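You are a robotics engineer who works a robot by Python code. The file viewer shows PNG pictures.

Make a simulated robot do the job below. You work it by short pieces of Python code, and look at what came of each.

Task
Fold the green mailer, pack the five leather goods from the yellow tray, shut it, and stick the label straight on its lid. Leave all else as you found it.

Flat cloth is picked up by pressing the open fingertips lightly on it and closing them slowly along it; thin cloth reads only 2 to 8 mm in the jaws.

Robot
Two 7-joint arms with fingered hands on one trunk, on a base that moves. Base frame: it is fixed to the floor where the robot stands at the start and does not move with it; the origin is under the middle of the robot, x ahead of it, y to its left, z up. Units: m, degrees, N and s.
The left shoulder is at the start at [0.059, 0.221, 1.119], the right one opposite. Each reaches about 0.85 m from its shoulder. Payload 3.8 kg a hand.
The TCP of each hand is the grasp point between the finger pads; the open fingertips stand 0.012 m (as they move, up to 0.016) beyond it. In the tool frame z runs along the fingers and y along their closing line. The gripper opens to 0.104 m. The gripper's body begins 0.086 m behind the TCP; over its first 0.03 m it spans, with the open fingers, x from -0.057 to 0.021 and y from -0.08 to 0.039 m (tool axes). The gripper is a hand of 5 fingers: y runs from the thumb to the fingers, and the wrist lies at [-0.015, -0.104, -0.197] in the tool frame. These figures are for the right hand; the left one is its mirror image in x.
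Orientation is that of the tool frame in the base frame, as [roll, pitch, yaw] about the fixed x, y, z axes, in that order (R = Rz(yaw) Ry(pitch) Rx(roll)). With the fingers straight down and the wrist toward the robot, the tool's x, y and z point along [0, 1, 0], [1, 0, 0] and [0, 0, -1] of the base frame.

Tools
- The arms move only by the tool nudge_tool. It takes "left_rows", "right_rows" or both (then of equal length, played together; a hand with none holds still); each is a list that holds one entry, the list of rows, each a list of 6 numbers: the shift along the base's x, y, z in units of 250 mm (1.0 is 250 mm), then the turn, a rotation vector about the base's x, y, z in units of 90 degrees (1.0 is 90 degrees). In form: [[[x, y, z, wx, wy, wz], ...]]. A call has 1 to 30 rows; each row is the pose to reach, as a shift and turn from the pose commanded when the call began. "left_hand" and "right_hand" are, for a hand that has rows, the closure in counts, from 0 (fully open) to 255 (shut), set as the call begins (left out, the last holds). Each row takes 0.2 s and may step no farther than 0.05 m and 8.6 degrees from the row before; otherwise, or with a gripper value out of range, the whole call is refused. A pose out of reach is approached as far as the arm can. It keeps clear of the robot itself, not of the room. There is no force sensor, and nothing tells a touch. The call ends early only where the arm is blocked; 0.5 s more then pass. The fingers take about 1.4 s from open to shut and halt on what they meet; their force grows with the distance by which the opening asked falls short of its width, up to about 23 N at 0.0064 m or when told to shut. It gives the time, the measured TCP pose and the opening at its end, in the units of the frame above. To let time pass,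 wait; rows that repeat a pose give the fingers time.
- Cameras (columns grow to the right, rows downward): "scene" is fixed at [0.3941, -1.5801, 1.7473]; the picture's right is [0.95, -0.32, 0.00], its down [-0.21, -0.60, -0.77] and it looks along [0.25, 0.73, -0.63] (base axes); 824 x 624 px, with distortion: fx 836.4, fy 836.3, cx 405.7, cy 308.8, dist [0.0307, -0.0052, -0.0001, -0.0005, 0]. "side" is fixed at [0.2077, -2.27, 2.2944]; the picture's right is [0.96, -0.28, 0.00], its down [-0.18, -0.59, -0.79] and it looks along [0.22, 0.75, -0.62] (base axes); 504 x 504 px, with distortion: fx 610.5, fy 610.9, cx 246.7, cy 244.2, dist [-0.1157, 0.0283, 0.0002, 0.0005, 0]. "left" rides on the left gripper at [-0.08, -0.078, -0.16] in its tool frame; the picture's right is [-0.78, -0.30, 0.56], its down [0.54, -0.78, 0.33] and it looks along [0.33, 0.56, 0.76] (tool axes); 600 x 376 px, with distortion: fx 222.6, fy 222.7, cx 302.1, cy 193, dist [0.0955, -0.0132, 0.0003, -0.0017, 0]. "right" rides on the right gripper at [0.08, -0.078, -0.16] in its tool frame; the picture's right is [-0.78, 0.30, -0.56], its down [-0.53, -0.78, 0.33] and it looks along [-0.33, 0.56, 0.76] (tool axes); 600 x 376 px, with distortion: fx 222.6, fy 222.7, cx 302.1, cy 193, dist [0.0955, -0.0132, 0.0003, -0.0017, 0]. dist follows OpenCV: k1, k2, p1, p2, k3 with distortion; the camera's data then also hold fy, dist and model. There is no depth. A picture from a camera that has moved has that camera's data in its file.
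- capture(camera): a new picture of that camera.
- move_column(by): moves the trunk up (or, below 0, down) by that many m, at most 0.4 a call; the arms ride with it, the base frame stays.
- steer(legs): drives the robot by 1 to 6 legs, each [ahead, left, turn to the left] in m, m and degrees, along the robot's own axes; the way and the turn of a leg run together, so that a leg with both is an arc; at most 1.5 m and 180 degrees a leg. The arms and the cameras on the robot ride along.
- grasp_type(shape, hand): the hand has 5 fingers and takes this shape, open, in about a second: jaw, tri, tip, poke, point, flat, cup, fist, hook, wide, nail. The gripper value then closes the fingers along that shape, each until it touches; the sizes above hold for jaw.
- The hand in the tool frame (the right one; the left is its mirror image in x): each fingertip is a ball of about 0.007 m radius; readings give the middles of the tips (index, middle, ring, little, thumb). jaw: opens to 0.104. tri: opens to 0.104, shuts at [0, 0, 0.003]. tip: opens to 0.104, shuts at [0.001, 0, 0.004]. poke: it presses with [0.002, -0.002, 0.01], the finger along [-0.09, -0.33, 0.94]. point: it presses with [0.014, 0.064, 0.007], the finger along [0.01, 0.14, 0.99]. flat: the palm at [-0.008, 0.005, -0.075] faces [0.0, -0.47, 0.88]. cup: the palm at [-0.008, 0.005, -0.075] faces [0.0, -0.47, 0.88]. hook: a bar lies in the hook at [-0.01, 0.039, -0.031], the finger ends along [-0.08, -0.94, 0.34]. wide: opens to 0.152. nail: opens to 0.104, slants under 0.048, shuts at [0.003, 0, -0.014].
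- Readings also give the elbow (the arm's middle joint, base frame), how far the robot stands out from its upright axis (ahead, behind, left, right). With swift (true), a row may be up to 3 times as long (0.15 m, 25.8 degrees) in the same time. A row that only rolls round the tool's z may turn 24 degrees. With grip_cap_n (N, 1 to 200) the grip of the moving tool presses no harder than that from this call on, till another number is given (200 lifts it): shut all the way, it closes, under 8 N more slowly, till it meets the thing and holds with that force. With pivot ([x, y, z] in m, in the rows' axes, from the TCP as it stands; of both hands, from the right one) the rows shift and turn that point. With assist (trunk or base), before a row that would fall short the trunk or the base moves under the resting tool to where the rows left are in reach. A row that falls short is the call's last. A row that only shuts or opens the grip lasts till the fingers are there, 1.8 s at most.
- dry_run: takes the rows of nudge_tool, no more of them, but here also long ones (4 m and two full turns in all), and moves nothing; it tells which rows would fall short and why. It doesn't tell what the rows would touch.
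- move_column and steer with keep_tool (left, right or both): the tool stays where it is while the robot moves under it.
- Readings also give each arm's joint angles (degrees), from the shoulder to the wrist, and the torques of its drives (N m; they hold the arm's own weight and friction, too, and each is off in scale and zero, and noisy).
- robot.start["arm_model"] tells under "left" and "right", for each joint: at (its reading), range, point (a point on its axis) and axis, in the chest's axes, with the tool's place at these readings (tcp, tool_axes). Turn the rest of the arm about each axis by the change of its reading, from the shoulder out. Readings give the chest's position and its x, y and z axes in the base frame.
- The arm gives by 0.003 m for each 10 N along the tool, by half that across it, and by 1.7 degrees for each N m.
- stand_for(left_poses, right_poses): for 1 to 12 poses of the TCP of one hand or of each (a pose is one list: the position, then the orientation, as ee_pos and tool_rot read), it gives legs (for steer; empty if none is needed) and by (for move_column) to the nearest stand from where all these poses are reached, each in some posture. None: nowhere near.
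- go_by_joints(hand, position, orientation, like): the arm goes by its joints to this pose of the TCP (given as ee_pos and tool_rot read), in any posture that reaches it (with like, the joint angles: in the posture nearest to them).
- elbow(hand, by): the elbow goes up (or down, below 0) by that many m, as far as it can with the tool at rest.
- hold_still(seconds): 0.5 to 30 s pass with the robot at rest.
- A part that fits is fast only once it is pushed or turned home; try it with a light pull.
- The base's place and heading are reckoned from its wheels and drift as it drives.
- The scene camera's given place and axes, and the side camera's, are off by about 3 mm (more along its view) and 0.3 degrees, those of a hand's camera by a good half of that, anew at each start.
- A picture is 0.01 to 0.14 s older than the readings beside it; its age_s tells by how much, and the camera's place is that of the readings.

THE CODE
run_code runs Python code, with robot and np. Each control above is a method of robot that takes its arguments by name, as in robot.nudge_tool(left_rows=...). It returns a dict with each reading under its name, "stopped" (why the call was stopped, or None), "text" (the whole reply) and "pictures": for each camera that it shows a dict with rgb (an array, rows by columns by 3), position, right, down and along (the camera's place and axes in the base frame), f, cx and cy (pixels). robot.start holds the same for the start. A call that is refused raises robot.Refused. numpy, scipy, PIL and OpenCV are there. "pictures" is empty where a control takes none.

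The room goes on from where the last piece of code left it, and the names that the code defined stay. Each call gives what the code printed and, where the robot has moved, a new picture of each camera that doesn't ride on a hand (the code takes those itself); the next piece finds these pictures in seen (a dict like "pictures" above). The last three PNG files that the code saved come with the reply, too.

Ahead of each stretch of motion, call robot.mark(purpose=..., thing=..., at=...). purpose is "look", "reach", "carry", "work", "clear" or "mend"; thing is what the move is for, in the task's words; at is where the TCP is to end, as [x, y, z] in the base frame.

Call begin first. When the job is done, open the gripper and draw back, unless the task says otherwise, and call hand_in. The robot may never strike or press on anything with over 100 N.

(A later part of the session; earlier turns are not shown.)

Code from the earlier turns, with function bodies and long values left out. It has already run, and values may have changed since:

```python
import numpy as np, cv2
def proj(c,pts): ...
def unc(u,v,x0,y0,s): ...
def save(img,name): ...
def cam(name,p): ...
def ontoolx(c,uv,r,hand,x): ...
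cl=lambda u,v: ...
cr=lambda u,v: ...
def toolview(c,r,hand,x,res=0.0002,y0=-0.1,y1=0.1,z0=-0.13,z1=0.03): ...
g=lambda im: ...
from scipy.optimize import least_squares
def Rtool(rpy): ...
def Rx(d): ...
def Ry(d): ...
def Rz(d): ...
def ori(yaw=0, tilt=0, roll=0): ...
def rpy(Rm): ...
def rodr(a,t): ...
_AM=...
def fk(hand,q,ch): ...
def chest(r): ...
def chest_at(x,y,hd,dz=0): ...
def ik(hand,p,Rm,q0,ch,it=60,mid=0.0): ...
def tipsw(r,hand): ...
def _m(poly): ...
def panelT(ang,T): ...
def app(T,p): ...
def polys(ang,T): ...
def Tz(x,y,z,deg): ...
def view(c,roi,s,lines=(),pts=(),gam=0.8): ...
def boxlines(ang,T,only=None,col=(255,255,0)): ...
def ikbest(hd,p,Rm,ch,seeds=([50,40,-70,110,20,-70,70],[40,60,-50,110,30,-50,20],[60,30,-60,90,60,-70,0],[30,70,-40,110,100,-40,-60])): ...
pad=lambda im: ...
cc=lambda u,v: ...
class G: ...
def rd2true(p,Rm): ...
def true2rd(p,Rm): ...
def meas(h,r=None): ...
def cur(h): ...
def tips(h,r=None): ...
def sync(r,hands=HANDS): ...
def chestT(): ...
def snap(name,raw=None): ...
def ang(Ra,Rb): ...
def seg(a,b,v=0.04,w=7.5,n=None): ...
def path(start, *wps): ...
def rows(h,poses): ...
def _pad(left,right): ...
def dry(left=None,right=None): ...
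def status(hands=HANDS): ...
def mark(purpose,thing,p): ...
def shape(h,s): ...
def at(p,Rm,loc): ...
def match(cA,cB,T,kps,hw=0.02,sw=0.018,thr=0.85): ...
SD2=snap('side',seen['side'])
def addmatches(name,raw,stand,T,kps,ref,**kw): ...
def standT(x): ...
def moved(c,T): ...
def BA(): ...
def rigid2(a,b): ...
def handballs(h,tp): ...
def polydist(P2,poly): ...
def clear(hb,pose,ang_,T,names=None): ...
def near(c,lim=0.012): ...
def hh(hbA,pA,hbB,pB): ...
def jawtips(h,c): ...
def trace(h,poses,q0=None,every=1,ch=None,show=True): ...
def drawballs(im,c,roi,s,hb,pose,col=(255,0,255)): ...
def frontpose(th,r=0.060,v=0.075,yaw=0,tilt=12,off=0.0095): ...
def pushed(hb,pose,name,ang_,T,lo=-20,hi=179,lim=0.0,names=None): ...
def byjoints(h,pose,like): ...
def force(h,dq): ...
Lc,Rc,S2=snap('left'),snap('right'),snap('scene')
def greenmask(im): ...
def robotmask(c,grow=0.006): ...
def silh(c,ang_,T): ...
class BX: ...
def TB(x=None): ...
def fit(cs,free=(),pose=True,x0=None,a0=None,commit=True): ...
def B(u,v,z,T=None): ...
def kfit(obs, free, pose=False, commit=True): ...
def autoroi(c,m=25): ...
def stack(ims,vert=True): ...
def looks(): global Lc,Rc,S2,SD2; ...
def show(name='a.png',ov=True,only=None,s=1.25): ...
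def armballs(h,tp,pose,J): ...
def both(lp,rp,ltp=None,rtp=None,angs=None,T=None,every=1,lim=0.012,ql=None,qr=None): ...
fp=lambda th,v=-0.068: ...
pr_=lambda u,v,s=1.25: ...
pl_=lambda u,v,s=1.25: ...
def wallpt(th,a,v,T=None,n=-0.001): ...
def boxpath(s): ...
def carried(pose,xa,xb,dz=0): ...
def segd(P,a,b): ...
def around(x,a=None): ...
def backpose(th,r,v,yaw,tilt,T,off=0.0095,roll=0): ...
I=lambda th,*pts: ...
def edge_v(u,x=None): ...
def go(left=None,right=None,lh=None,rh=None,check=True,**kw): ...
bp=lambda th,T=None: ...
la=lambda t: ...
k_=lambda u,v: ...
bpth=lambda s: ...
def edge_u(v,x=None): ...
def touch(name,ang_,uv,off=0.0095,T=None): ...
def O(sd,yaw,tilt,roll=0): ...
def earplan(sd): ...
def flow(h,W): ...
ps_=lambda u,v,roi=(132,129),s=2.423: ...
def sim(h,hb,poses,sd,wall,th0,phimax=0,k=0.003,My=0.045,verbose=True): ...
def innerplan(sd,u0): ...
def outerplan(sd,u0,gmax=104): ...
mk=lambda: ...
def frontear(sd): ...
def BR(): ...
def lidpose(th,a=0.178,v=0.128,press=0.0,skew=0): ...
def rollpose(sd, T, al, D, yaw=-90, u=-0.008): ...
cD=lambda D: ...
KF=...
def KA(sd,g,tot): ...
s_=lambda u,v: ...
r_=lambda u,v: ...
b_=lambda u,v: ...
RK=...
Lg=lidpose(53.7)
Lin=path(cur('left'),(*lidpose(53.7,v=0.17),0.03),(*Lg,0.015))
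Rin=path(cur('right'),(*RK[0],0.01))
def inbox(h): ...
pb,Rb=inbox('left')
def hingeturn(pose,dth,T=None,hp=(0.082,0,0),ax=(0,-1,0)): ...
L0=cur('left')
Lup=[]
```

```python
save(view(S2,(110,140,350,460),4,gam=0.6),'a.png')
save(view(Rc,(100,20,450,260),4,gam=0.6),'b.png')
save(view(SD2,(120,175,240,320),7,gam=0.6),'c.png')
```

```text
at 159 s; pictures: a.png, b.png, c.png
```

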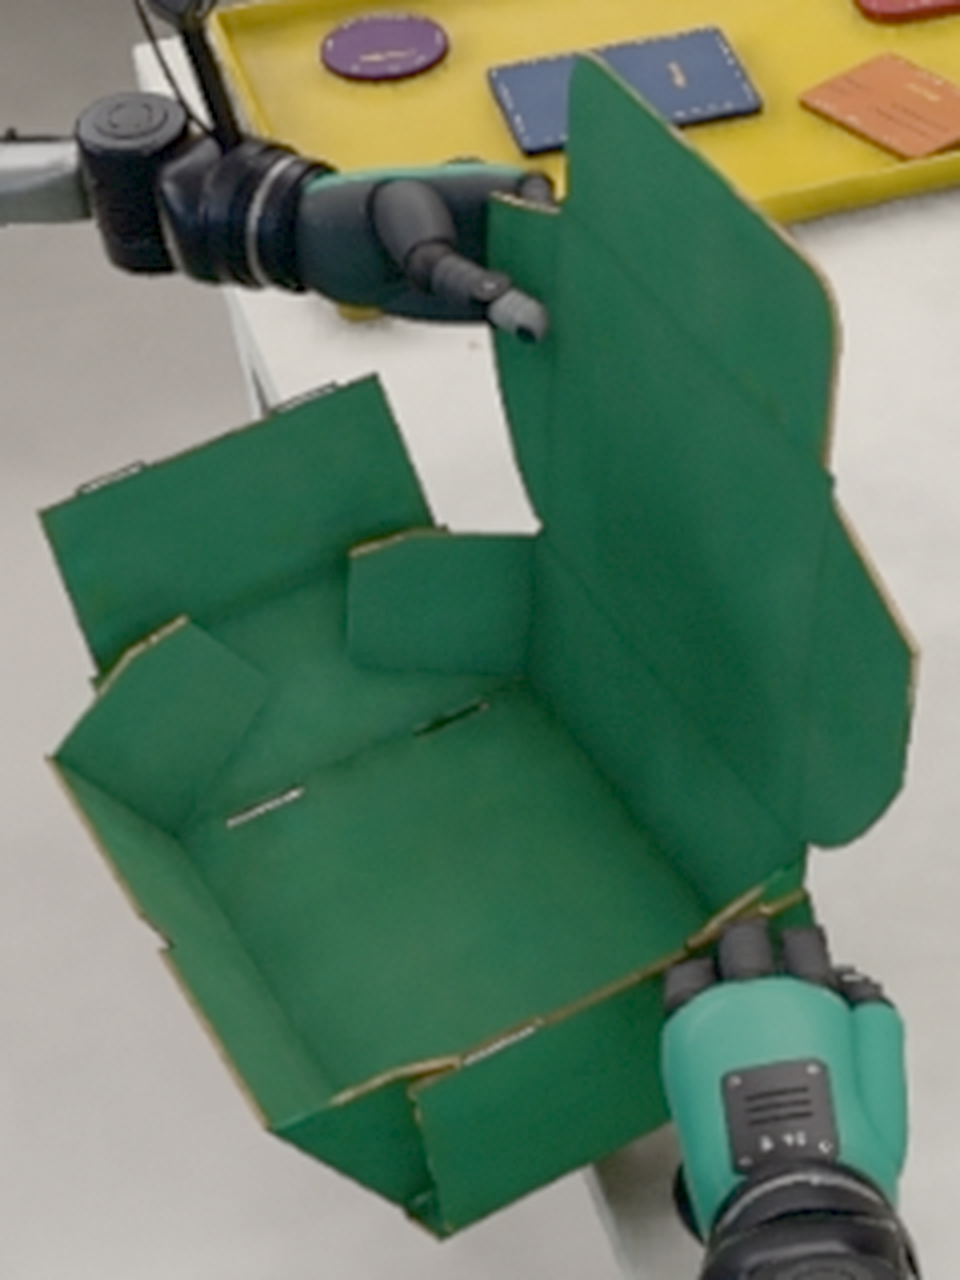

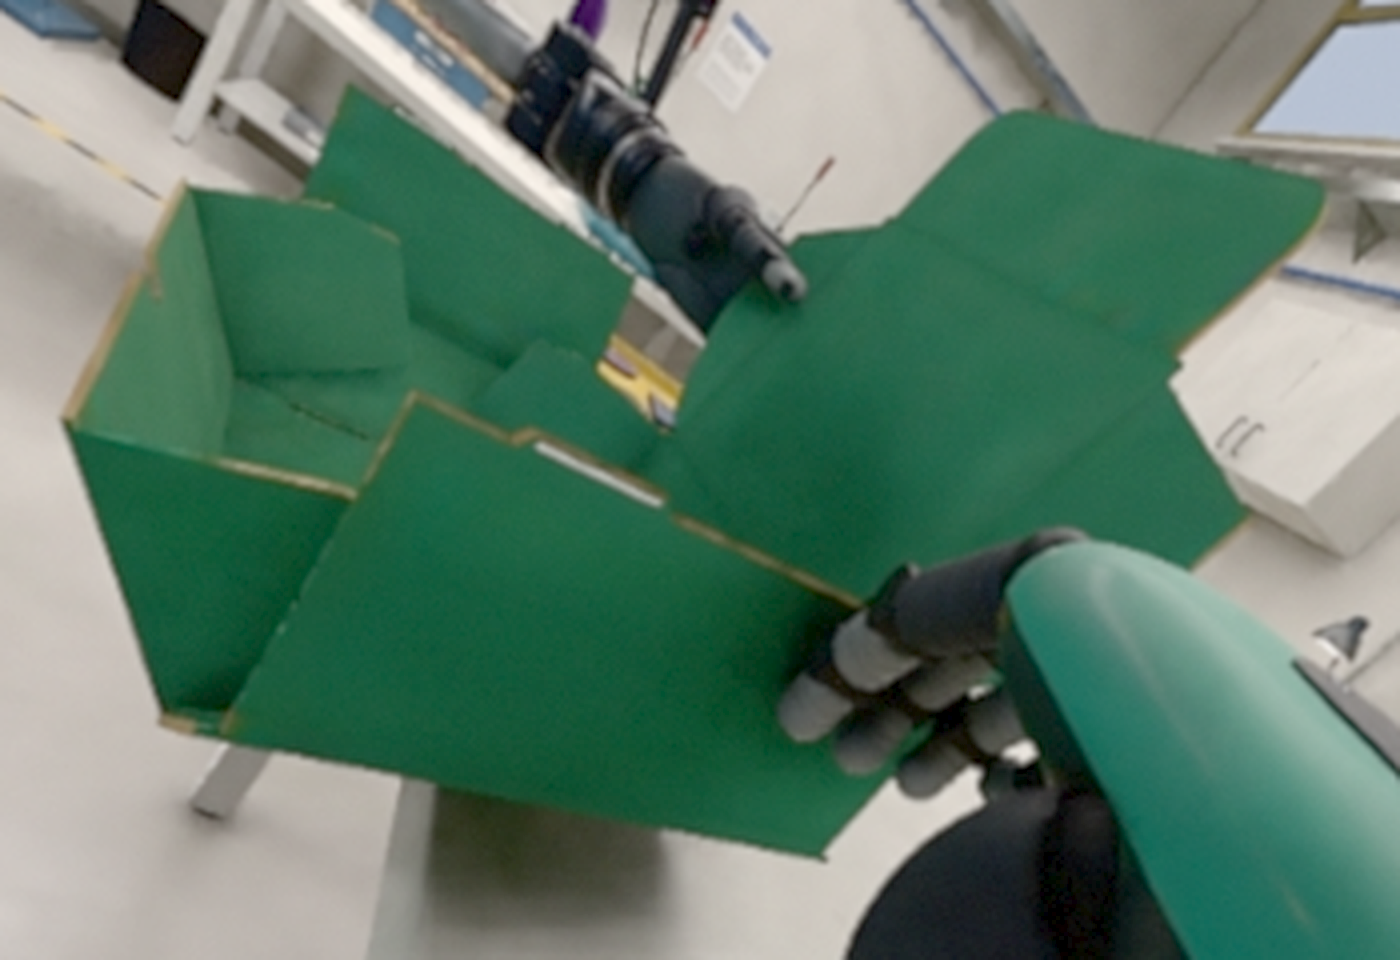

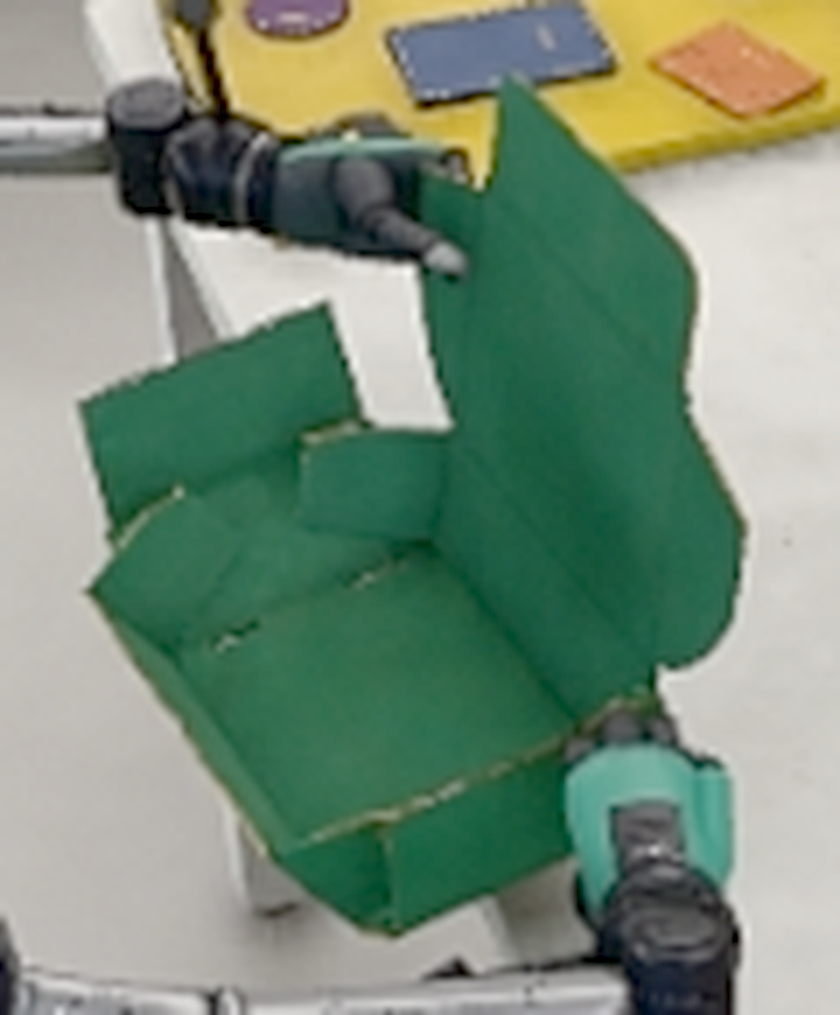

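```python
BX.t=np.zeros(3)  # dz, roll (about u), pitch (about v)
def TB(x=None,t=None):
    x=BX.x if x is None else x; t=BX.t if t is None else t
    T=Tz(x[0],x[1],0.802+t[0],x[2]); T[:3,:3]=T[:3,:3]@Ry(t[2])@Rx(t[1]); return T
def kfit6(obs,free,commit=True,tilt=True):
    x0=BX.x.copy(); a0=dict(BX.a); t0=BX.t.copy()
    def un(z):
        a=dict(a0); a.update({n:z[6+k] for k,n in enumerate(free)}); return x0+z[:3]*[.001,.001,.3],(t0+z[3:6]*[.001,.3,.3]) if tilt else np.zeros(3),a
    def f(z):
        x,t,a=un(z); Ts=panelT(a,TB(x,t)); return np.concatenate([proj(c,app(Ts[n],[*uv,-0.0005]))[0]-px for c,n,uv,px in obs]+[z[:6]*0.01])
    s=least_squares(f,np.r_[np.zeros(6),[a0.get(n,0) for n in free]],loss='soft_l1'); x,t,a=un(s.x)
    if commit: BX.x,BX.t,BX.a=x,t,a
    print('box',np.round(x,4),'tilt',np.round(t,4),{k:round(float(v),1) for k,v in a.items()},'\nres',np.round(np.linalg.norm(s.fun[:-6].reshape(-1,2),axis=1),1))
    print('base corners z',np.round(app(TB(x,t),[[-.082,.126,0],[.082,.126,0],[-.082,-.126,0],[.082,-.126,0]])[:,2]-0.802,4))
s_=lambda u,v:unc(u,v,110,140,4); r_=lambda u,v:unc(u,v,100,20,4)
obs=[(S2,'inL',(-.075,.286),s_(40,513)),(S2,'inL',(.075,.286),s_(376,375)),(Rc,'inL',(-.075,.286),r_(350,85)),(Rc,'inL',(.075,.286),r_(634,275)),(S2,'outL',(-.082,.203),s_(92,681)),(S2,'outL',(.082,.203),s_(446,527)),
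(S2,'front',(-.159,.1225),s_(49,758)),(Rc,'front',(-.159,.1225),r_(185,183)),(S2,'front',(-.159,-.1225),s_(270,1130)),(Rc,'front',(-.159,-.1225),r_(66,422)),(Rc,'base',(-.082,-.126),r_(161,720)),(S2,'base',(-.082,-.126),s_(406,1214)),(Rc,'base',(-.082,.124),r_(235,375)),(S2,'base',(-.082,.124),s_(178,832)),(S2,'base',(.082,.124),s_(527,675)),
(Rc,'inR',(-.075,-.286),r_(414,396)),(S2,'inR',(-.075,-.286),s_(413,1087)),(Rc,'outR',(.082,-.203),r_(827,858)),(S2,'outR',(-.082,-.203),s_(442,1240)),
(S2,'wingL',(.288,.183),s_(490,196)),(Rc,'wingL',(.288,.183),r_(798,239)),(S2,'wingR',(.288,-.183),s_(917,652)),(Rc,'wingR',(.288,-.183),r_(1250,515)),(S2,'lid',(.319,-.114),s_(833,478)),(Rc,'lid',(.319,-.114),r_(1182,358)),(Rc,'lid',(.319,.114),r_(890,217)),(S2,'back',(.159,.1225),s_(535,534)),
(S2,'efL',(-.141,.199),s_(186,619)),(Rc,'efL',(-.141,.199),r_(398,239)),(S2,'ebL',(.141,.199),s_(351,551))]
kfit6(obs,['front','back','lid','wingL','outL','outR','inL','inR','efL','ebL']); show()
print([round(edge_u(v),3) for v in (-.126,0,.126)])
```

```text
box [ 0.4433 -0.5623 13.342 ] tilt [ 0.0013 -0.8855 -5.5879] {'front': 63.8, 'back': 76.0, 'lid': -2.7, 'ebL': 58.9, 'efL': 70.9, 'topL': 24.0, 'outL': 34.7, 'ebR': 64.0, 'efR': 66.0, 'topR': 23.0, 'outR': 37.2, 'inR': 28.6, 'inL': 26.2, 'wingL': -0.9} 
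res [0.3 0.6 0.2 0.6 0.4 0.5 0.8 0.9 1.7 0.9 1.4 0.7 1.  2.4 1.3 0.7 1.5 0.9 1.  0.8 2.3 0.1 0.4 0.4 0.9 0.6 0.9 0.7 0.6 0. ]
base corners z [-0.0087  0.0073 -0.0048  0.0112]
scene roi (94, 128, 363, 475) scale 2.709
[np.float64(-0.016), np.float64(0.004), np.float64(0.024)]
at 159 s; pictures: a.png
```

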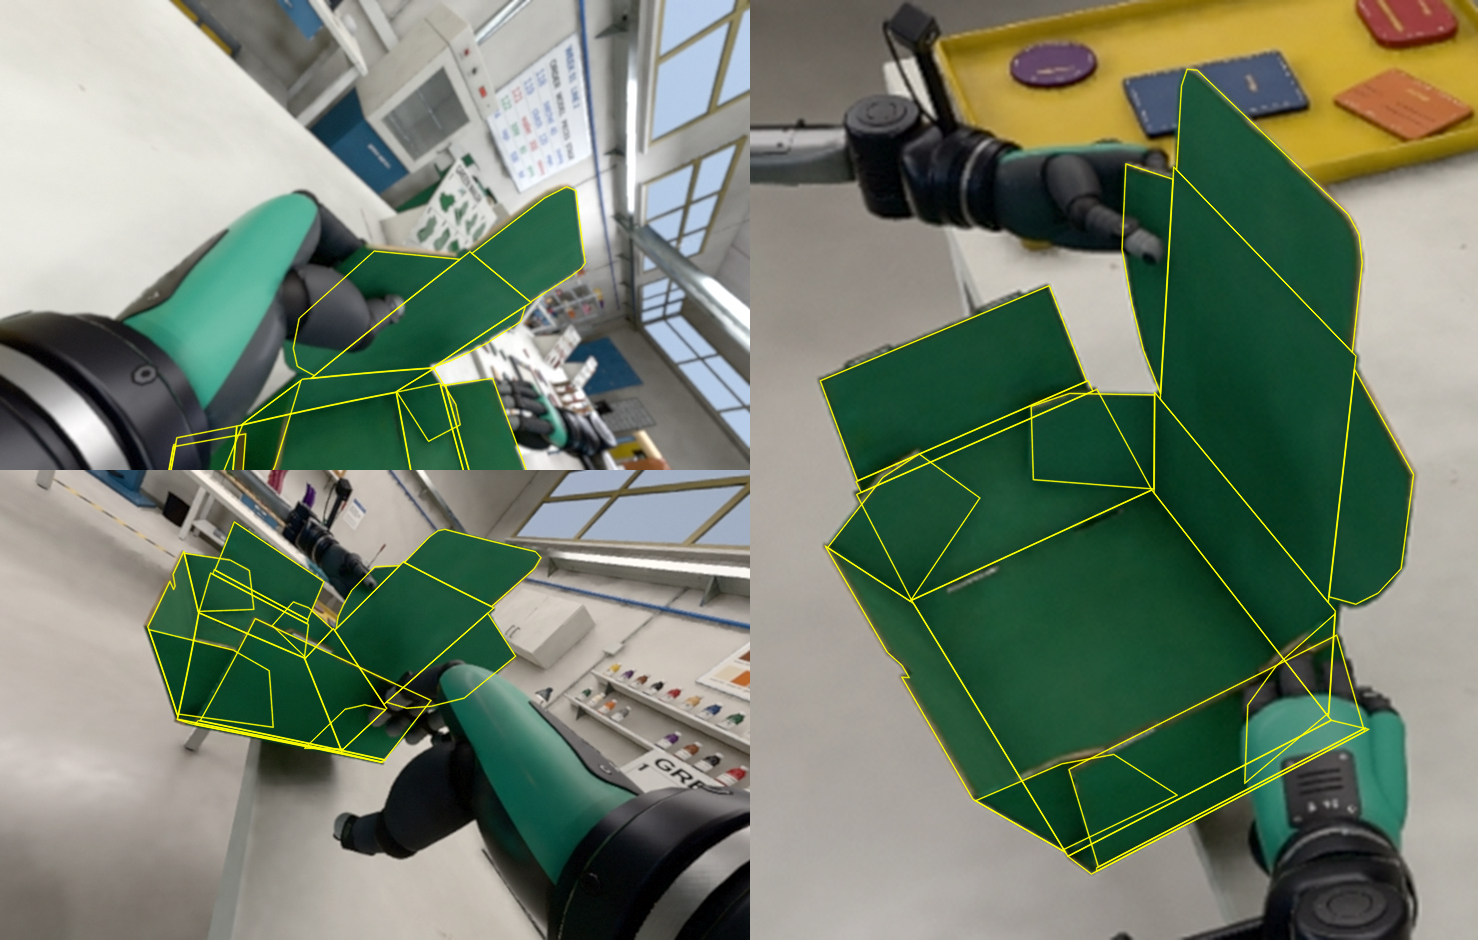

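```python
print({k:G.r[k] for k in G.r if k.startswith('base') or 'stand' in k})
pl=cur('left')[0]+Rz(9)@[0.115,0,0]
mark('carry','green mailer (slide it fully onto the table)',pl)
r=robot.steer(legs=[[0.115,0,0]]); print(r['stopped']); cmd0=dict(G.cmd); sync(r); status()
print({k:r[k] for k in r if k.startswith('base')})
looks(); BX.x=BX.x+[0.1136,0.018,0]; BX.t=np.array([0.004,-0.8,-3.]); show()
```

```text
{'stands out': [0.609, 0.33, 0.446, 0.581]}
None
  left t 161.2 p [ 0.6462 -0.3896  0.9807] off mm [0. 0. 0.] deg 0.0 gap 0.0001 q [ 27  33 -36  87 126 -23   6]
  right t 161.2 p [ 0.6233 -0.7719  0.889 ] off mm [0. 0. 0.] deg 0.0 gap 0.0645 q [ 24  41  -2  61 112 -89 -93]
{}
scene roi (165, 111, 442, 442) scale 2.708
at 161 s; pictures: scene, side, a.png
```

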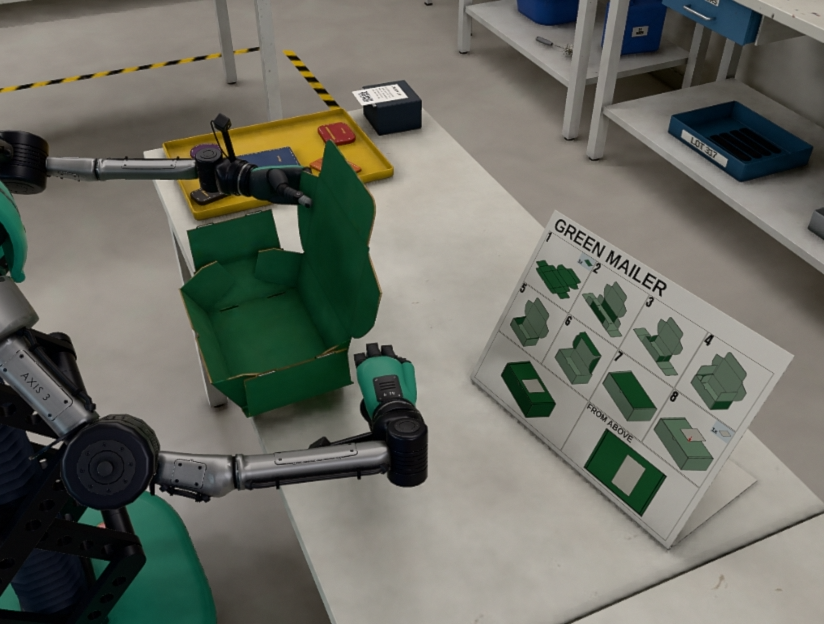

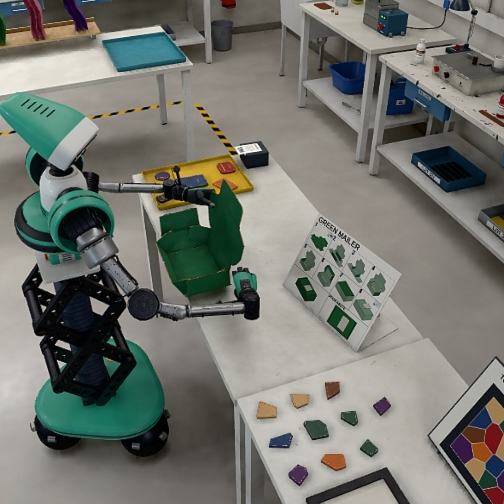

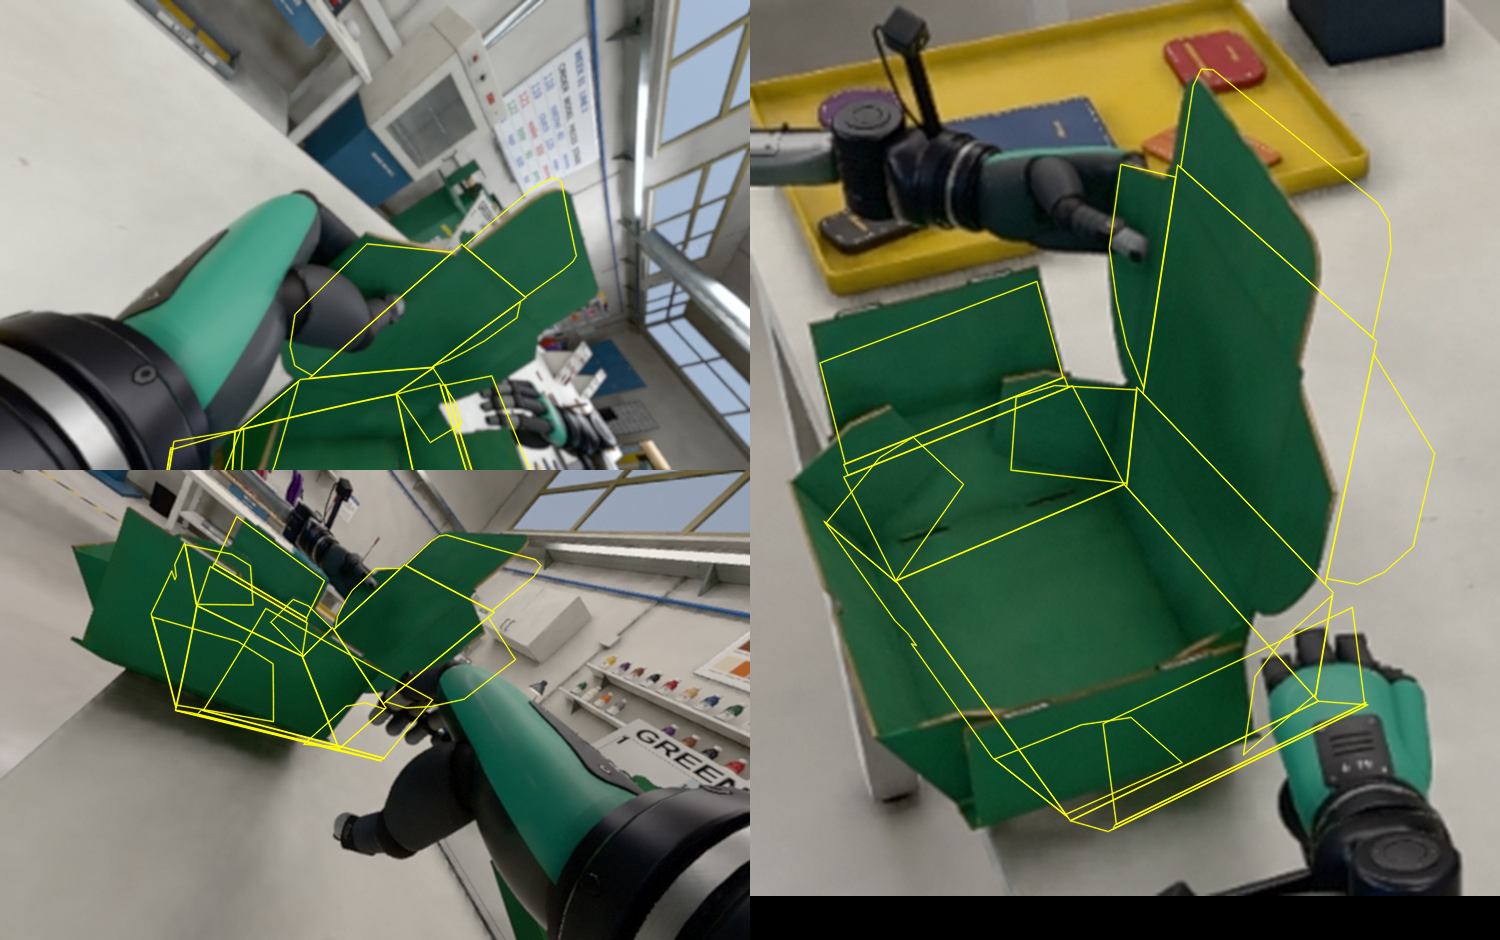

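```python
def fit6(cs,free=(),pose=True,tilt=False,commit=True,steps=(4,2,1,0.5,0.25)):
    x0=BX.x.copy(); t0=BX.t.copy(); a0=dict(BX.a); data=[]
    for c in cs:
        g=greenmask(c['rgb']); rm=robotmask(c); gray=c['rgb'].astype(float).mean(2); near_=cv2.dilate(silh(c,a0,TB()),np.ones((61,61),np.uint8))>0
        w=np.zeros(g.shape,np.float32); w[g&~rm&near_]=-1; w[(~g)&~rm&(gray>95)&(np.ptp(c['rgb'].astype(int),axis=2)<30)]=1
        f_=c['rgb'].astype(float); w[(f_[...,0]>1.02*f_[...,1])&(f_[...,2]<0.35*f_[...,1])&(f_[...,0]>130)&~rm]=1
        if c['f']>700: w[cv2.fillPoly(np.zeros(g.shape,np.uint8),[np.int32([(556,207),(797,355),(670,551),(468,379)])],1)>0]=0
        elif c['f']>400: w[cv2.fillPoly(np.zeros(g.shape,np.uint8),[np.int32([(318,211),(403,274),(358,353),(281,285)])],1)>0]=0
        data.append((c,w))
    def un(z):
        a=dict(a0)
        for k,n in enumerate(free): a[n]=a0.get(n,0)+z[6+k]*2
        return x0+z[:3]*[0.002,0.002,0.7],t0+z[3:6]*[0.002,0.7,0.7],a
    def f(z):
        x,t,a=un(z); return sum(float((silh(c,a,TB(x,t))*w).sum())/255 for c,w in data)
    z=np.zeros(6+len(free)); best=f(z); act=([0,1,2] if pose else [])+([3,4,5] if tilt else [])+list(range(6,len(z))); rs=np.random.RandomState(0)
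    for st_ in steps:
        for it in range(10):
            imp=False; dirs=[np.eye(len(z))[k] for k in act]
            for _ in range(len(act)):
                d=np.zeros(len(z)); d[act]=rs.randn(len(act)); dirs.append(d/np.linalg.norm(d))
            for d in dirs:
                for sg in (1,-1):
                    while True:
                        z2=z+sg*st_*d; v=f(z2)
                        if v<best-0.05: z,best,imp=z2,v,True
                        else: break
            if not imp: break
    x,t,a=un(z)
    if commit: BX.x,BX.t,BX.a=x,t,a
    print('box',np.round(x,4),'tilt',np.round(t,4),{k:round(float(v),1) for k,v in a.items()})
BX.x=np.array([0.528,-0.53,1.]); BX.a.update(wingL=10)
fit6([S2,SD2,Rc],free=['back','lid','wingL','outR'],tilt=True)
print('base corners z',np.round(app(TB(),[[-.082,.126,0],[.082,.126,0],[-.082,-.126,0],[.082,-.126,0]])[:,2]-0.802,4),[round(edge_u(v),3) for v in (-.126,0,.126)])
show()
```

```text
box [ 0.5257 -0.5269  3.213 ] tilt [ 0.0034 -0.0318 -2.2142] {'front': 63.8, 'back': 77.9, 'lid': -4.5, 'ebL': 58.9, 'efL': 70.9, 'topL': 24.0, 'outL': 34.7, 'ebR': 64.0, 'efR': 66.0, 'topR': 23.0, 'outR': 36.0, 'inR': 28.6, 'inL': 26.2, 'wingL': 1.4}
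base corners z [0.0002 0.0065 0.0003 0.0067] [np.float64(-0.078), np.float64(-0.081), np.float64(-0.083)]
scene roi (156, 114, 405, 442) scale 2.866
at 161 s; pictures: a.png
```

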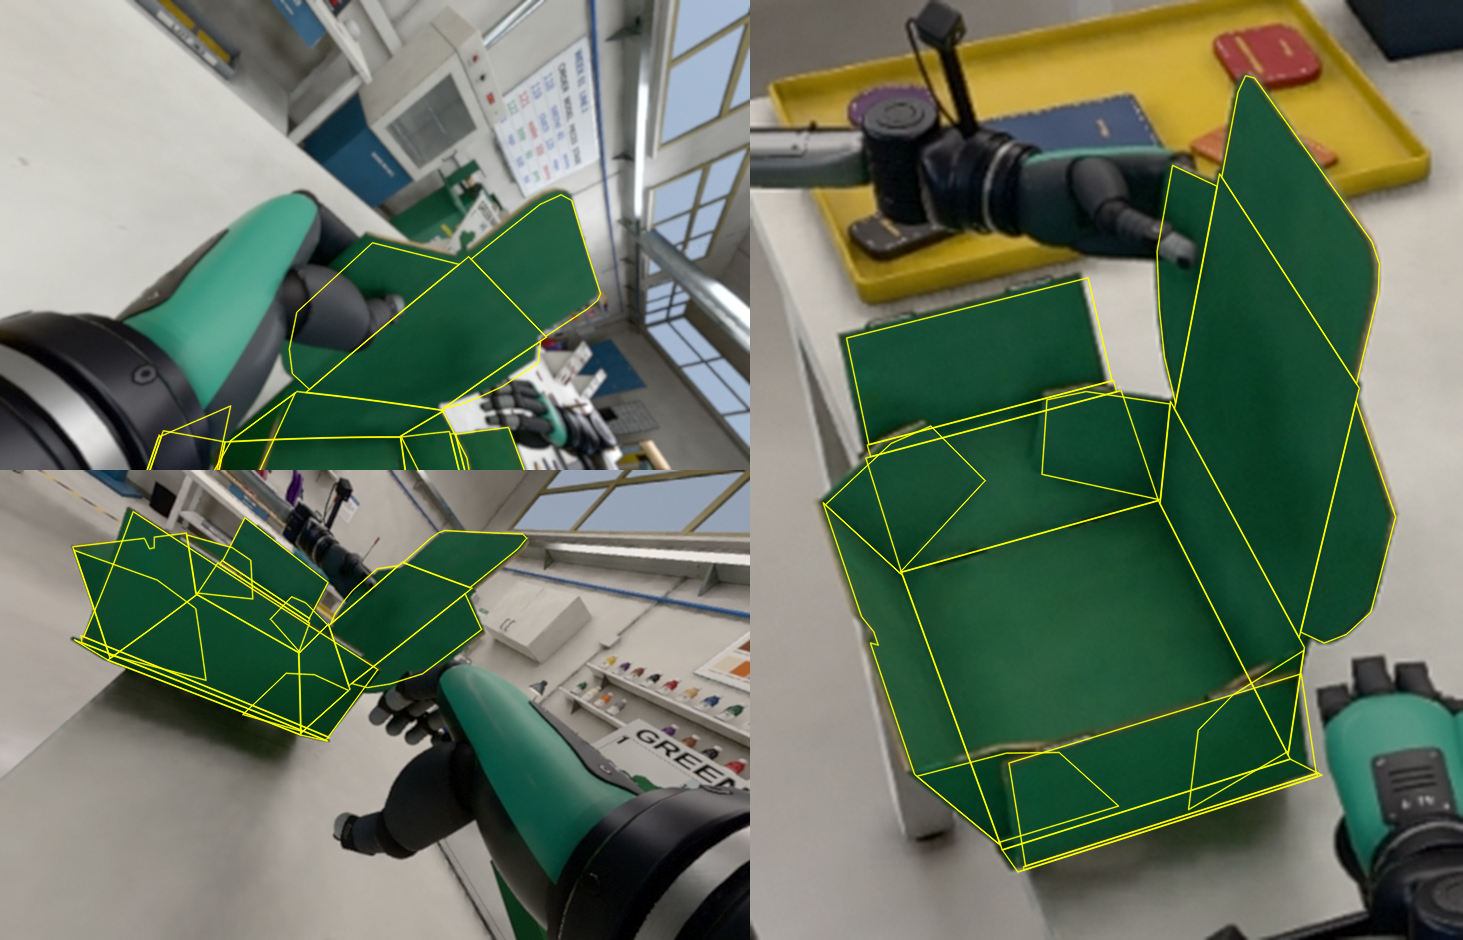

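```python
save(view(S2,(165,125,405,430),4,gam=0.6),'a.png')
save(view(Rc,(40,15,440,235),3.5,gam=0.6),'b.png')
save(view(Lc,(190,130,500,376),3.5,gam=0.6),'c.png')
```

```text
at 161 s; pictures: a.png, b.png, c.png
```

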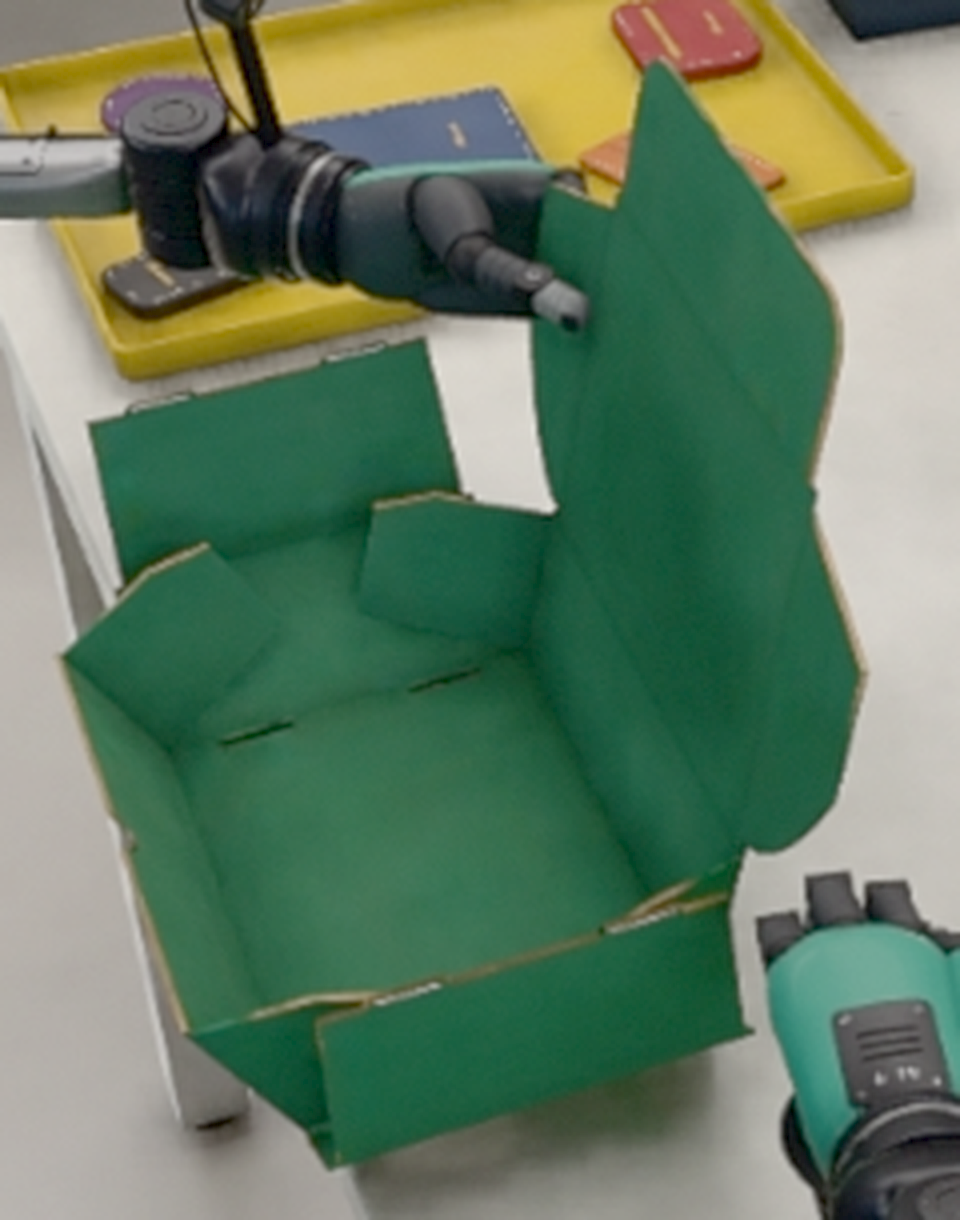

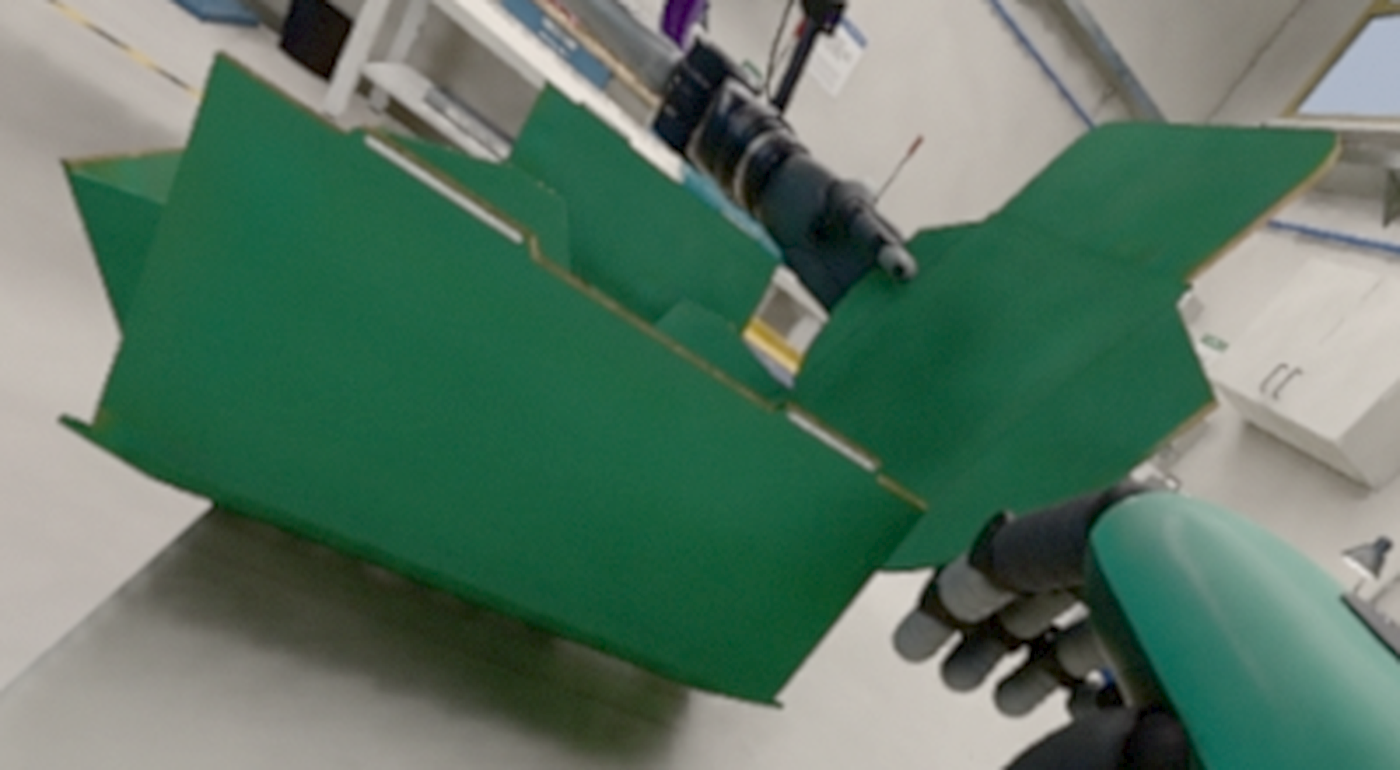

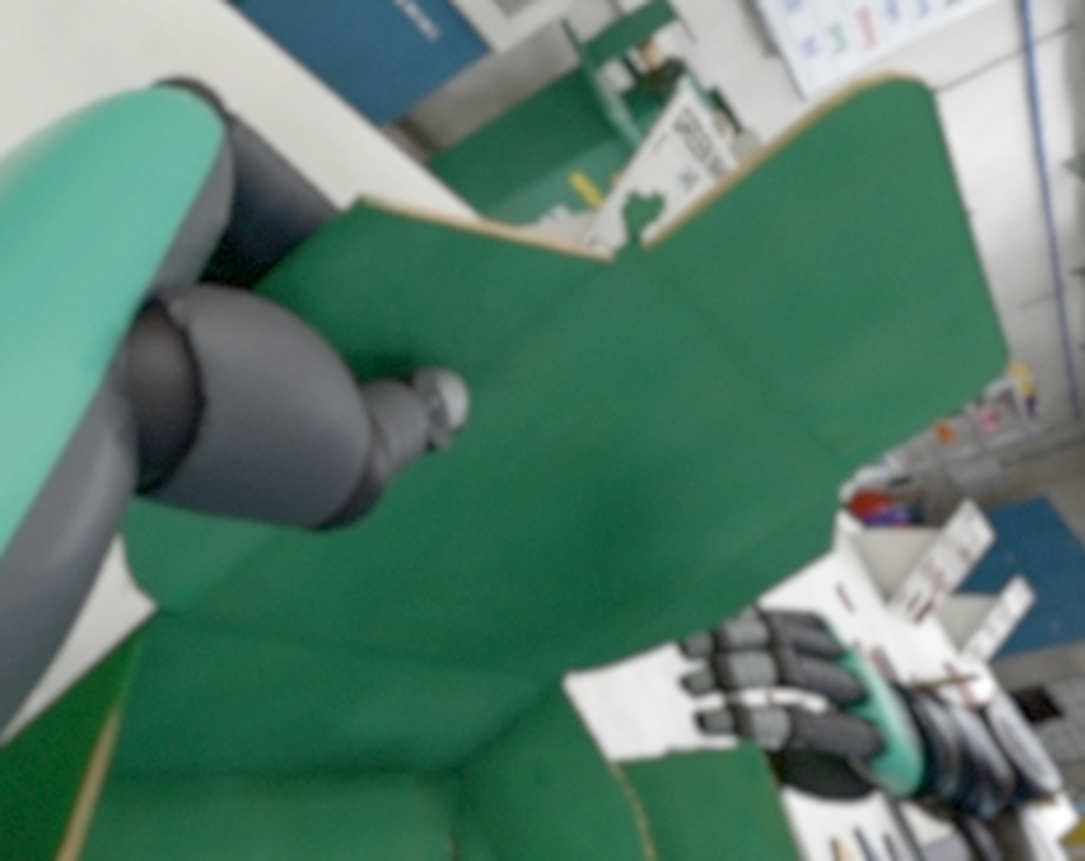

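```python
def shiftcam(c,M):
    d=dict(c); d['position']=app(M,c['position'])
    for k in ('right','down','along'): d[k]=M[:3,:3]@c[k]
    return d
def kfitC(obs,free,tilt=True,wC=0.15,commit=True):
    x0=BX.x.copy(); a0=dict(BX.a); t0=BX.t.copy(); c0=B(0,0,0)
    def un(z):
        a=dict(a0); a.update({n:z[9+k] for k,n in enumerate(free)})
        M=Tz(c0[0]+z[6]*1e-3,c0[1]+z[7]*1e-3,0,z[8]*0.1)@Tz(-c0[0],-c0[1],0,0)
        return x0+z[:3]*[.001,.001,.3],(t0+z[3:6]*[.001,.3,.3]) if tilt else np.zeros(3),a,M
    def f(z):
        x,t,a,M=un(z); Ts=panelT(a,TB(x,t))
        return np.concatenate([proj(c if c['f']>400 else shiftcam(c,M),app(Ts[n],[*uv,-0.001]))[0]-px for c,n,uv,px in obs]+[z[:6]*0.01,z[6:9]*[wC,wC,wC*3]])
    s=least_squares(f,np.r_[np.zeros(9),[a0.get(n,0) for n in free]],loss='soft_l1'); x,t,a,M=un(s.x)
    if commit: BX.x,BX.t,BX.a=x,t,a; G.C=M@G.C
    print('box',np.round(x,4),'tilt',np.round(t,4),{k:round(float(v),1) for k,v in a.items()},'dC',np.round(s.x[6:9]*[1,1,.1],2),'\nres',np.round(np.linalg.norm(s.fun[:-9].reshape(-1,2),axis=1),1))
    print('base corners z',np.round(app(TB(x,t),[[-.082,.126,0],[.082,.126,0],[-.082,-.126,0],[.082,-.126,0]])[:,2]-0.802,4))
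s_=lambda u,v:unc(u,v,165,125,4); r_=lambda u,v:unc(u,v,40,15,3.5); l_=lambda u,v:unc(u,v,190,130,3.5)
obs=[(S2,'inL',(-.075,.286),s_(90,424)),(S2,'inL',(.075,.286),s_(424,338)),(Rc,'inL',(-.075,.286),r_(547,85)),(Rc,'inL',(.075,.286),r_(783,262)),(S2,'outL',(-.082,.203),s_(116,592)),(S2,'outL',(.082,.203),s_(474,496)),
(S2,'front',(-.159,.1225),s_(60,656)),(S2,'front',(-.159,-.1225),s_(188,1034)),(Rc,'front',(-.159,-.1225),r_(62,161)),(S2,'base',(-.082,-.126),s_(307,1134)),
(Rc,'inR',(-.075,-.286),r_(220,53)),(S2,'inR',(-.075,-.286),s_(319,1019)),(Rc,'inR',(.075,-.286),r_(925,508)),(S2,'inR',(.075,-.286),s_(727,897)),(Rc,'outR',(.082,-.203),r_(783,705)),(Rc,'outR',(-.082,-.203),r_(59,418)),(S2,'outR',(-.082,-.203),s_(331,1168)),(S2,'outR',(.082,-.203),s_(754,1031)),
(S2,'wingL',(.288,.183),s_(543,190)),(Lc,'wingL',(.288,.183),l_(359,198)),(S2,'wingR',(.288,-.183),s_(865,673)),(Rc,'wingR',(.288,-.183),r_(1217,402)),(S2,'lid',(.319,-.114),s_(817,492)),(Rc,'lid',(.319,-.114),r_(1190,287)),(Lc,'lid',(.319,-.114),l_(840,490)),(S2,'back',(.159,.1225),s_(552,515)),(Lc,'back',(.159,-.1225),l_(564,678)),(Lc,'inR',(.075,-.286),l_(757,742))]
kfitC(obs,['front','back','lid','wingL','outL','outR','inL','inR']); looks(); show()
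pb,Rb=inbox('left'); print(np.round(pb,4)); print(np.round(Rb,3))
print(np.round(app(np.linalg.inv(panelT(BX.a,TB())['wingL']),tips('left')),4))
```

```text
box [ 0.5228 -0.5241  3.3536] tilt [ 0.0029 -0.3311 -2.1601] {'front': 64.8, 'back': 73.7, 'lid': 0.7, 'ebL': 58.9, 'efL': 70.9, 'topL': 24.0, 'outL': 36.8, 'ebR': 64.0, 'efR': 66.0, 'topR': 23.0, 'outR': 36.9, 'inR': 24.8, 'inL': 22.9, 'wingL': -1.6} dC [-3.15  3.95  0.35] 
res [0.4 0.5 1.2 0.9 0.6 0.9 0.5 0.8 0.2 1.6 0.1 0.4 0.6 0.4 1.7 1.4 0.5 0.3 4.8 0.7 0.9 0.8 0.7 1.1 5.6 1.1 2.4 2.1]
base corners z [-0.001   0.0052  0.0005  0.0067]
scene roi (154, 114, 405, 440) scale 2.883
[0.1338 0.131  0.1717]
[[-0.102  0.982  0.157]
 [ 0.007  0.158 -0.987]
 [-0.995 -0.1   -0.023]]
[[ 0.2671  0.1271 -0.0053]
 [ 0.2502  0.1279 -0.007 ]
 [ 0.2346  0.1316 -0.0083]
 [ 0.2189  0.1452 -0.0083]
 [ 0.2606  0.1272  0.0048]]
at 161 s; pictures: a.png
```

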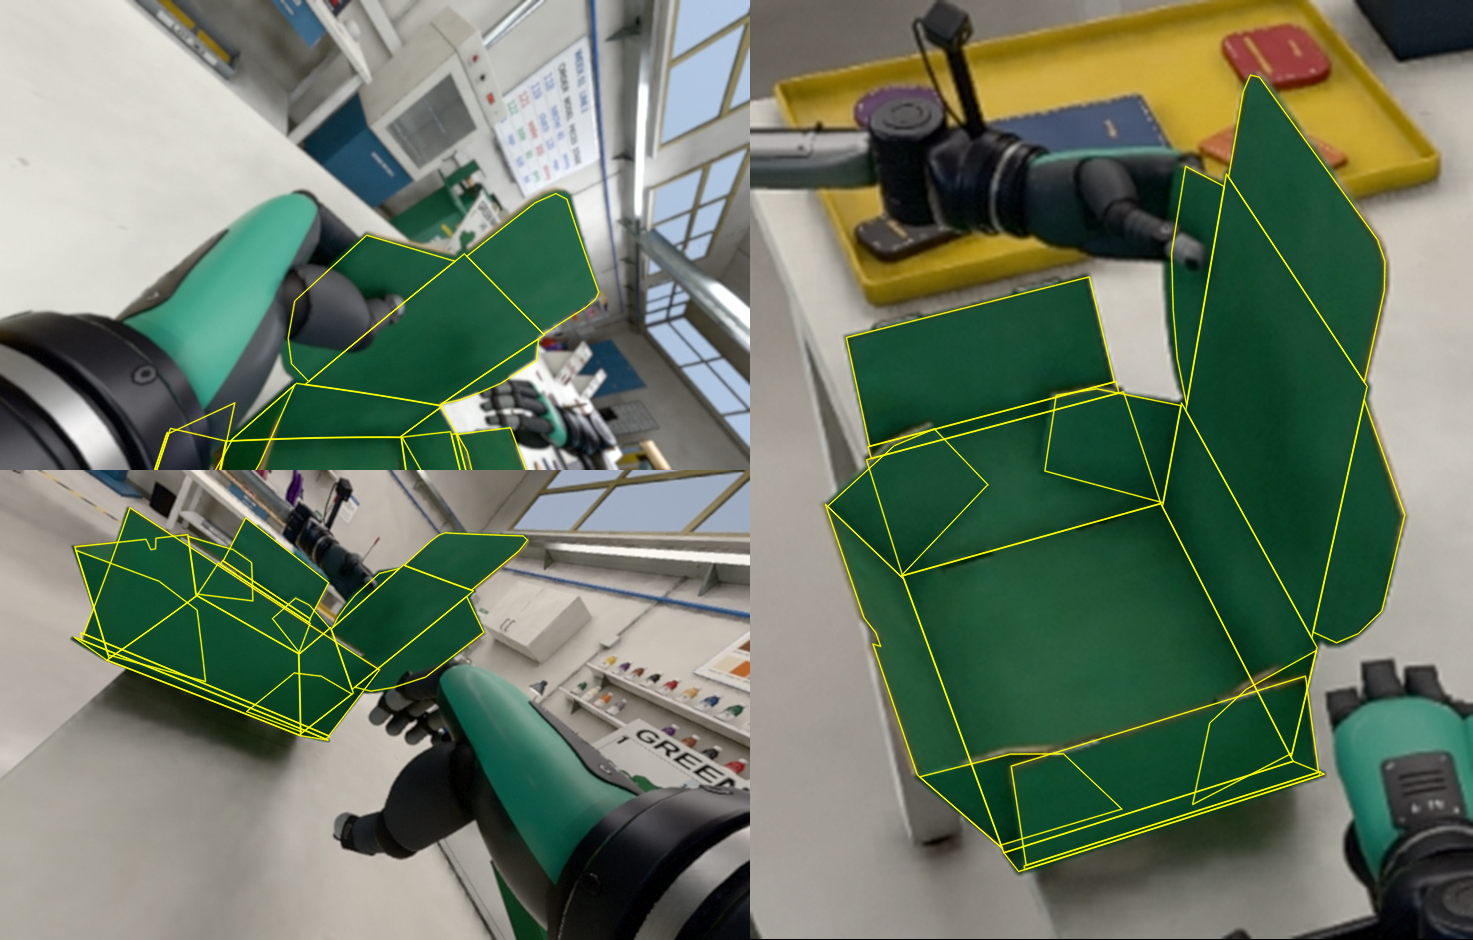

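```python
BX.t=np.zeros(3); BX.a.update(back=76,lid=0,wingL=0,ebR=60,efR=66)
KF=[((-0.158,0.058),36,-70,37,86),((-0.137,0.054),40,-70,38,90),((-0.105,0.056),44,-72,50,107),((-0.072,0.058),47,-74,62,125),((-0.036,0.055),49,-78,74,140),((-0.014,0.052),48,-82,86,152),((-0.0105,0.048),33,-86,90,180),((-0.0105,0.040),16,-90,90,207)]
u0=-0.004
RK=[rollpose('R',T,al,0.08,yw,u0) for T,al,yw,_,_ in KF]+[rollpose('R',(-0.0105,0.032),4,0.055,u=u0),rollpose('R',(-0.0105,0.028),0,0.028,u=u0)]
Ra=path(cur('right'),(*RK[0],0.03))
both(None,Ra,lim=0.02)
q=both(None,RK[:8],rtp=jawtips('right',96),angs=[{**KA('R',g,t),'efR':max(66,g),'ebR':max(60,g)} for _,_,_,g,t in KF],lim=0.012)
trace('right',Ra+path(RK[0],*[(*k,0.02) for k in RK[1:]]),every=3)
print(G.r['right_fingertips'])
```

```text
0   L[wingL:idx3 -6 lid:idx3 7] R[inR:idx3 10]
1   L[wingL:idx3 -6 lid:idx3 7] R[inR:idx3 12]
2   L[wingL:idx3 -6 lid:idx3 7] R[inR:idx3 14]
end q [ 23  29 -29  87 114 -27  12] [-10  40  18  91 115 -78 -87]
0   L[wingL:idx3 -6 lid:idx3 7] R[]
1   L[wingL:idx3 -6 lid:idx3 7] R[inR:idx3 2]
2   L[wingL:idx3 -6 lid:idx3 7] R[inR:idx3 -0]
3   L[wingL:idx3 -6 lid:idx3 7] R[inR:idx3 -2]
4   L[wingL:idx3 -6 lid:idx3 7] R[inR:idx3 -7 outR:th3 9]
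5   L[wingL:idx3 -6 lid:idx3 7] R[inR:idx3 -5 outR:th3 1 efR:th3 9]
6   L[wingL:idx3 -6 lid:idx3 7] R[inR:mid3 -1 outR:th3 1 efR:th3 10]
7   L[wingL:idx3 -6 lid:idx3 7] R[inR:mid3 -0 outR:th3 1 efR:th3 9]
end q [ 21  23 -22  87 105 -32  15] [ 12  39 -13  99  90 -76 -71]
0 [ 12  43   4  73 114 -84 -90] err 0.000 0.0 elb [ 0.25 -0.92  1.02] wr [ 0.57 -0.97  0.99]
3 [ -9  36  18  91 115 -78 -88] err 0.000 0.0 elb [ 0.16 -0.92  1.  ] wr [ 0.49 -0.96  0.97]
6 [ -5  29  15  92 114 -80 -89] err 0.000 0.0 elb [ 0.17 -0.88  0.98] wr [ 0.5  -0.91  0.95]
9 [  1  26   7  90 112 -82 -89] err 0.000 0.0 elb [ 0.19 -0.86  0.97] wr [ 0.52 -0.86  0.94]
12 [  6  35  -5  97  98 -78 -78] err 0.000 0.0 elb [ 0.22 -0.89  0.99] wr [ 0.54 -0.81  1.  ]
15 [ 15  42 -20 101  82 -76 -65] err 0.000 0.0 elb [ 0.26 -0.91  1.02] wr [ 0.55 -0.75  1.03]
16 [ 17  45 -23 102  78 -76 -62] err 0.000 0.0 elb [ 0.26 -0.92  1.02] wr [ 0.55 -0.75  1.03]
[[0.0057, 0.039, 0.0037], [-0.0105, 0.0399, 0.0033], [-0.0269, 0.0402, 0.0001], [-0.0435, 0.0419, -0.0114], [0.0003, -0.0396, 0.003]]
at 161 s; pictures: none, as the robot has not moved
```

```python
Rp=path(cur('right'),(*RK[0],0.03),*[(*k,0.014) for k in RK[1:5]])
pL,RL=cur('left'); Lp=seg((pL,RL),(pL-[0,0,0.006],RL),n=3)
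mark('work','green mailer (roll the right inner wall)',RK[4][0])
go(left=Lp,right=Rp)
looks(); BX.a.update(KA('R',74,145)); show(only=['base','front','back','lid','outR','inR'])
```

```text
left t 164.0 p [ 0.6395 -0.3861  0.9766] off mm [-2.7 -1.1  1.9] deg 0.2 gap 0.0001 q [ 26  32 -35  86 126 -24   5]
  right t 164.0 p [ 0.5268 -0.6621  0.8891] off mm [ 0.4  0.  -0.1] deg 0.2 gap 0.0645 q [ -3  32   7  91 119 -77 -92]
scene roi (155, 118, 406, 434) scale 2.975
at 164 s; pictures: scene, side, a.png
```

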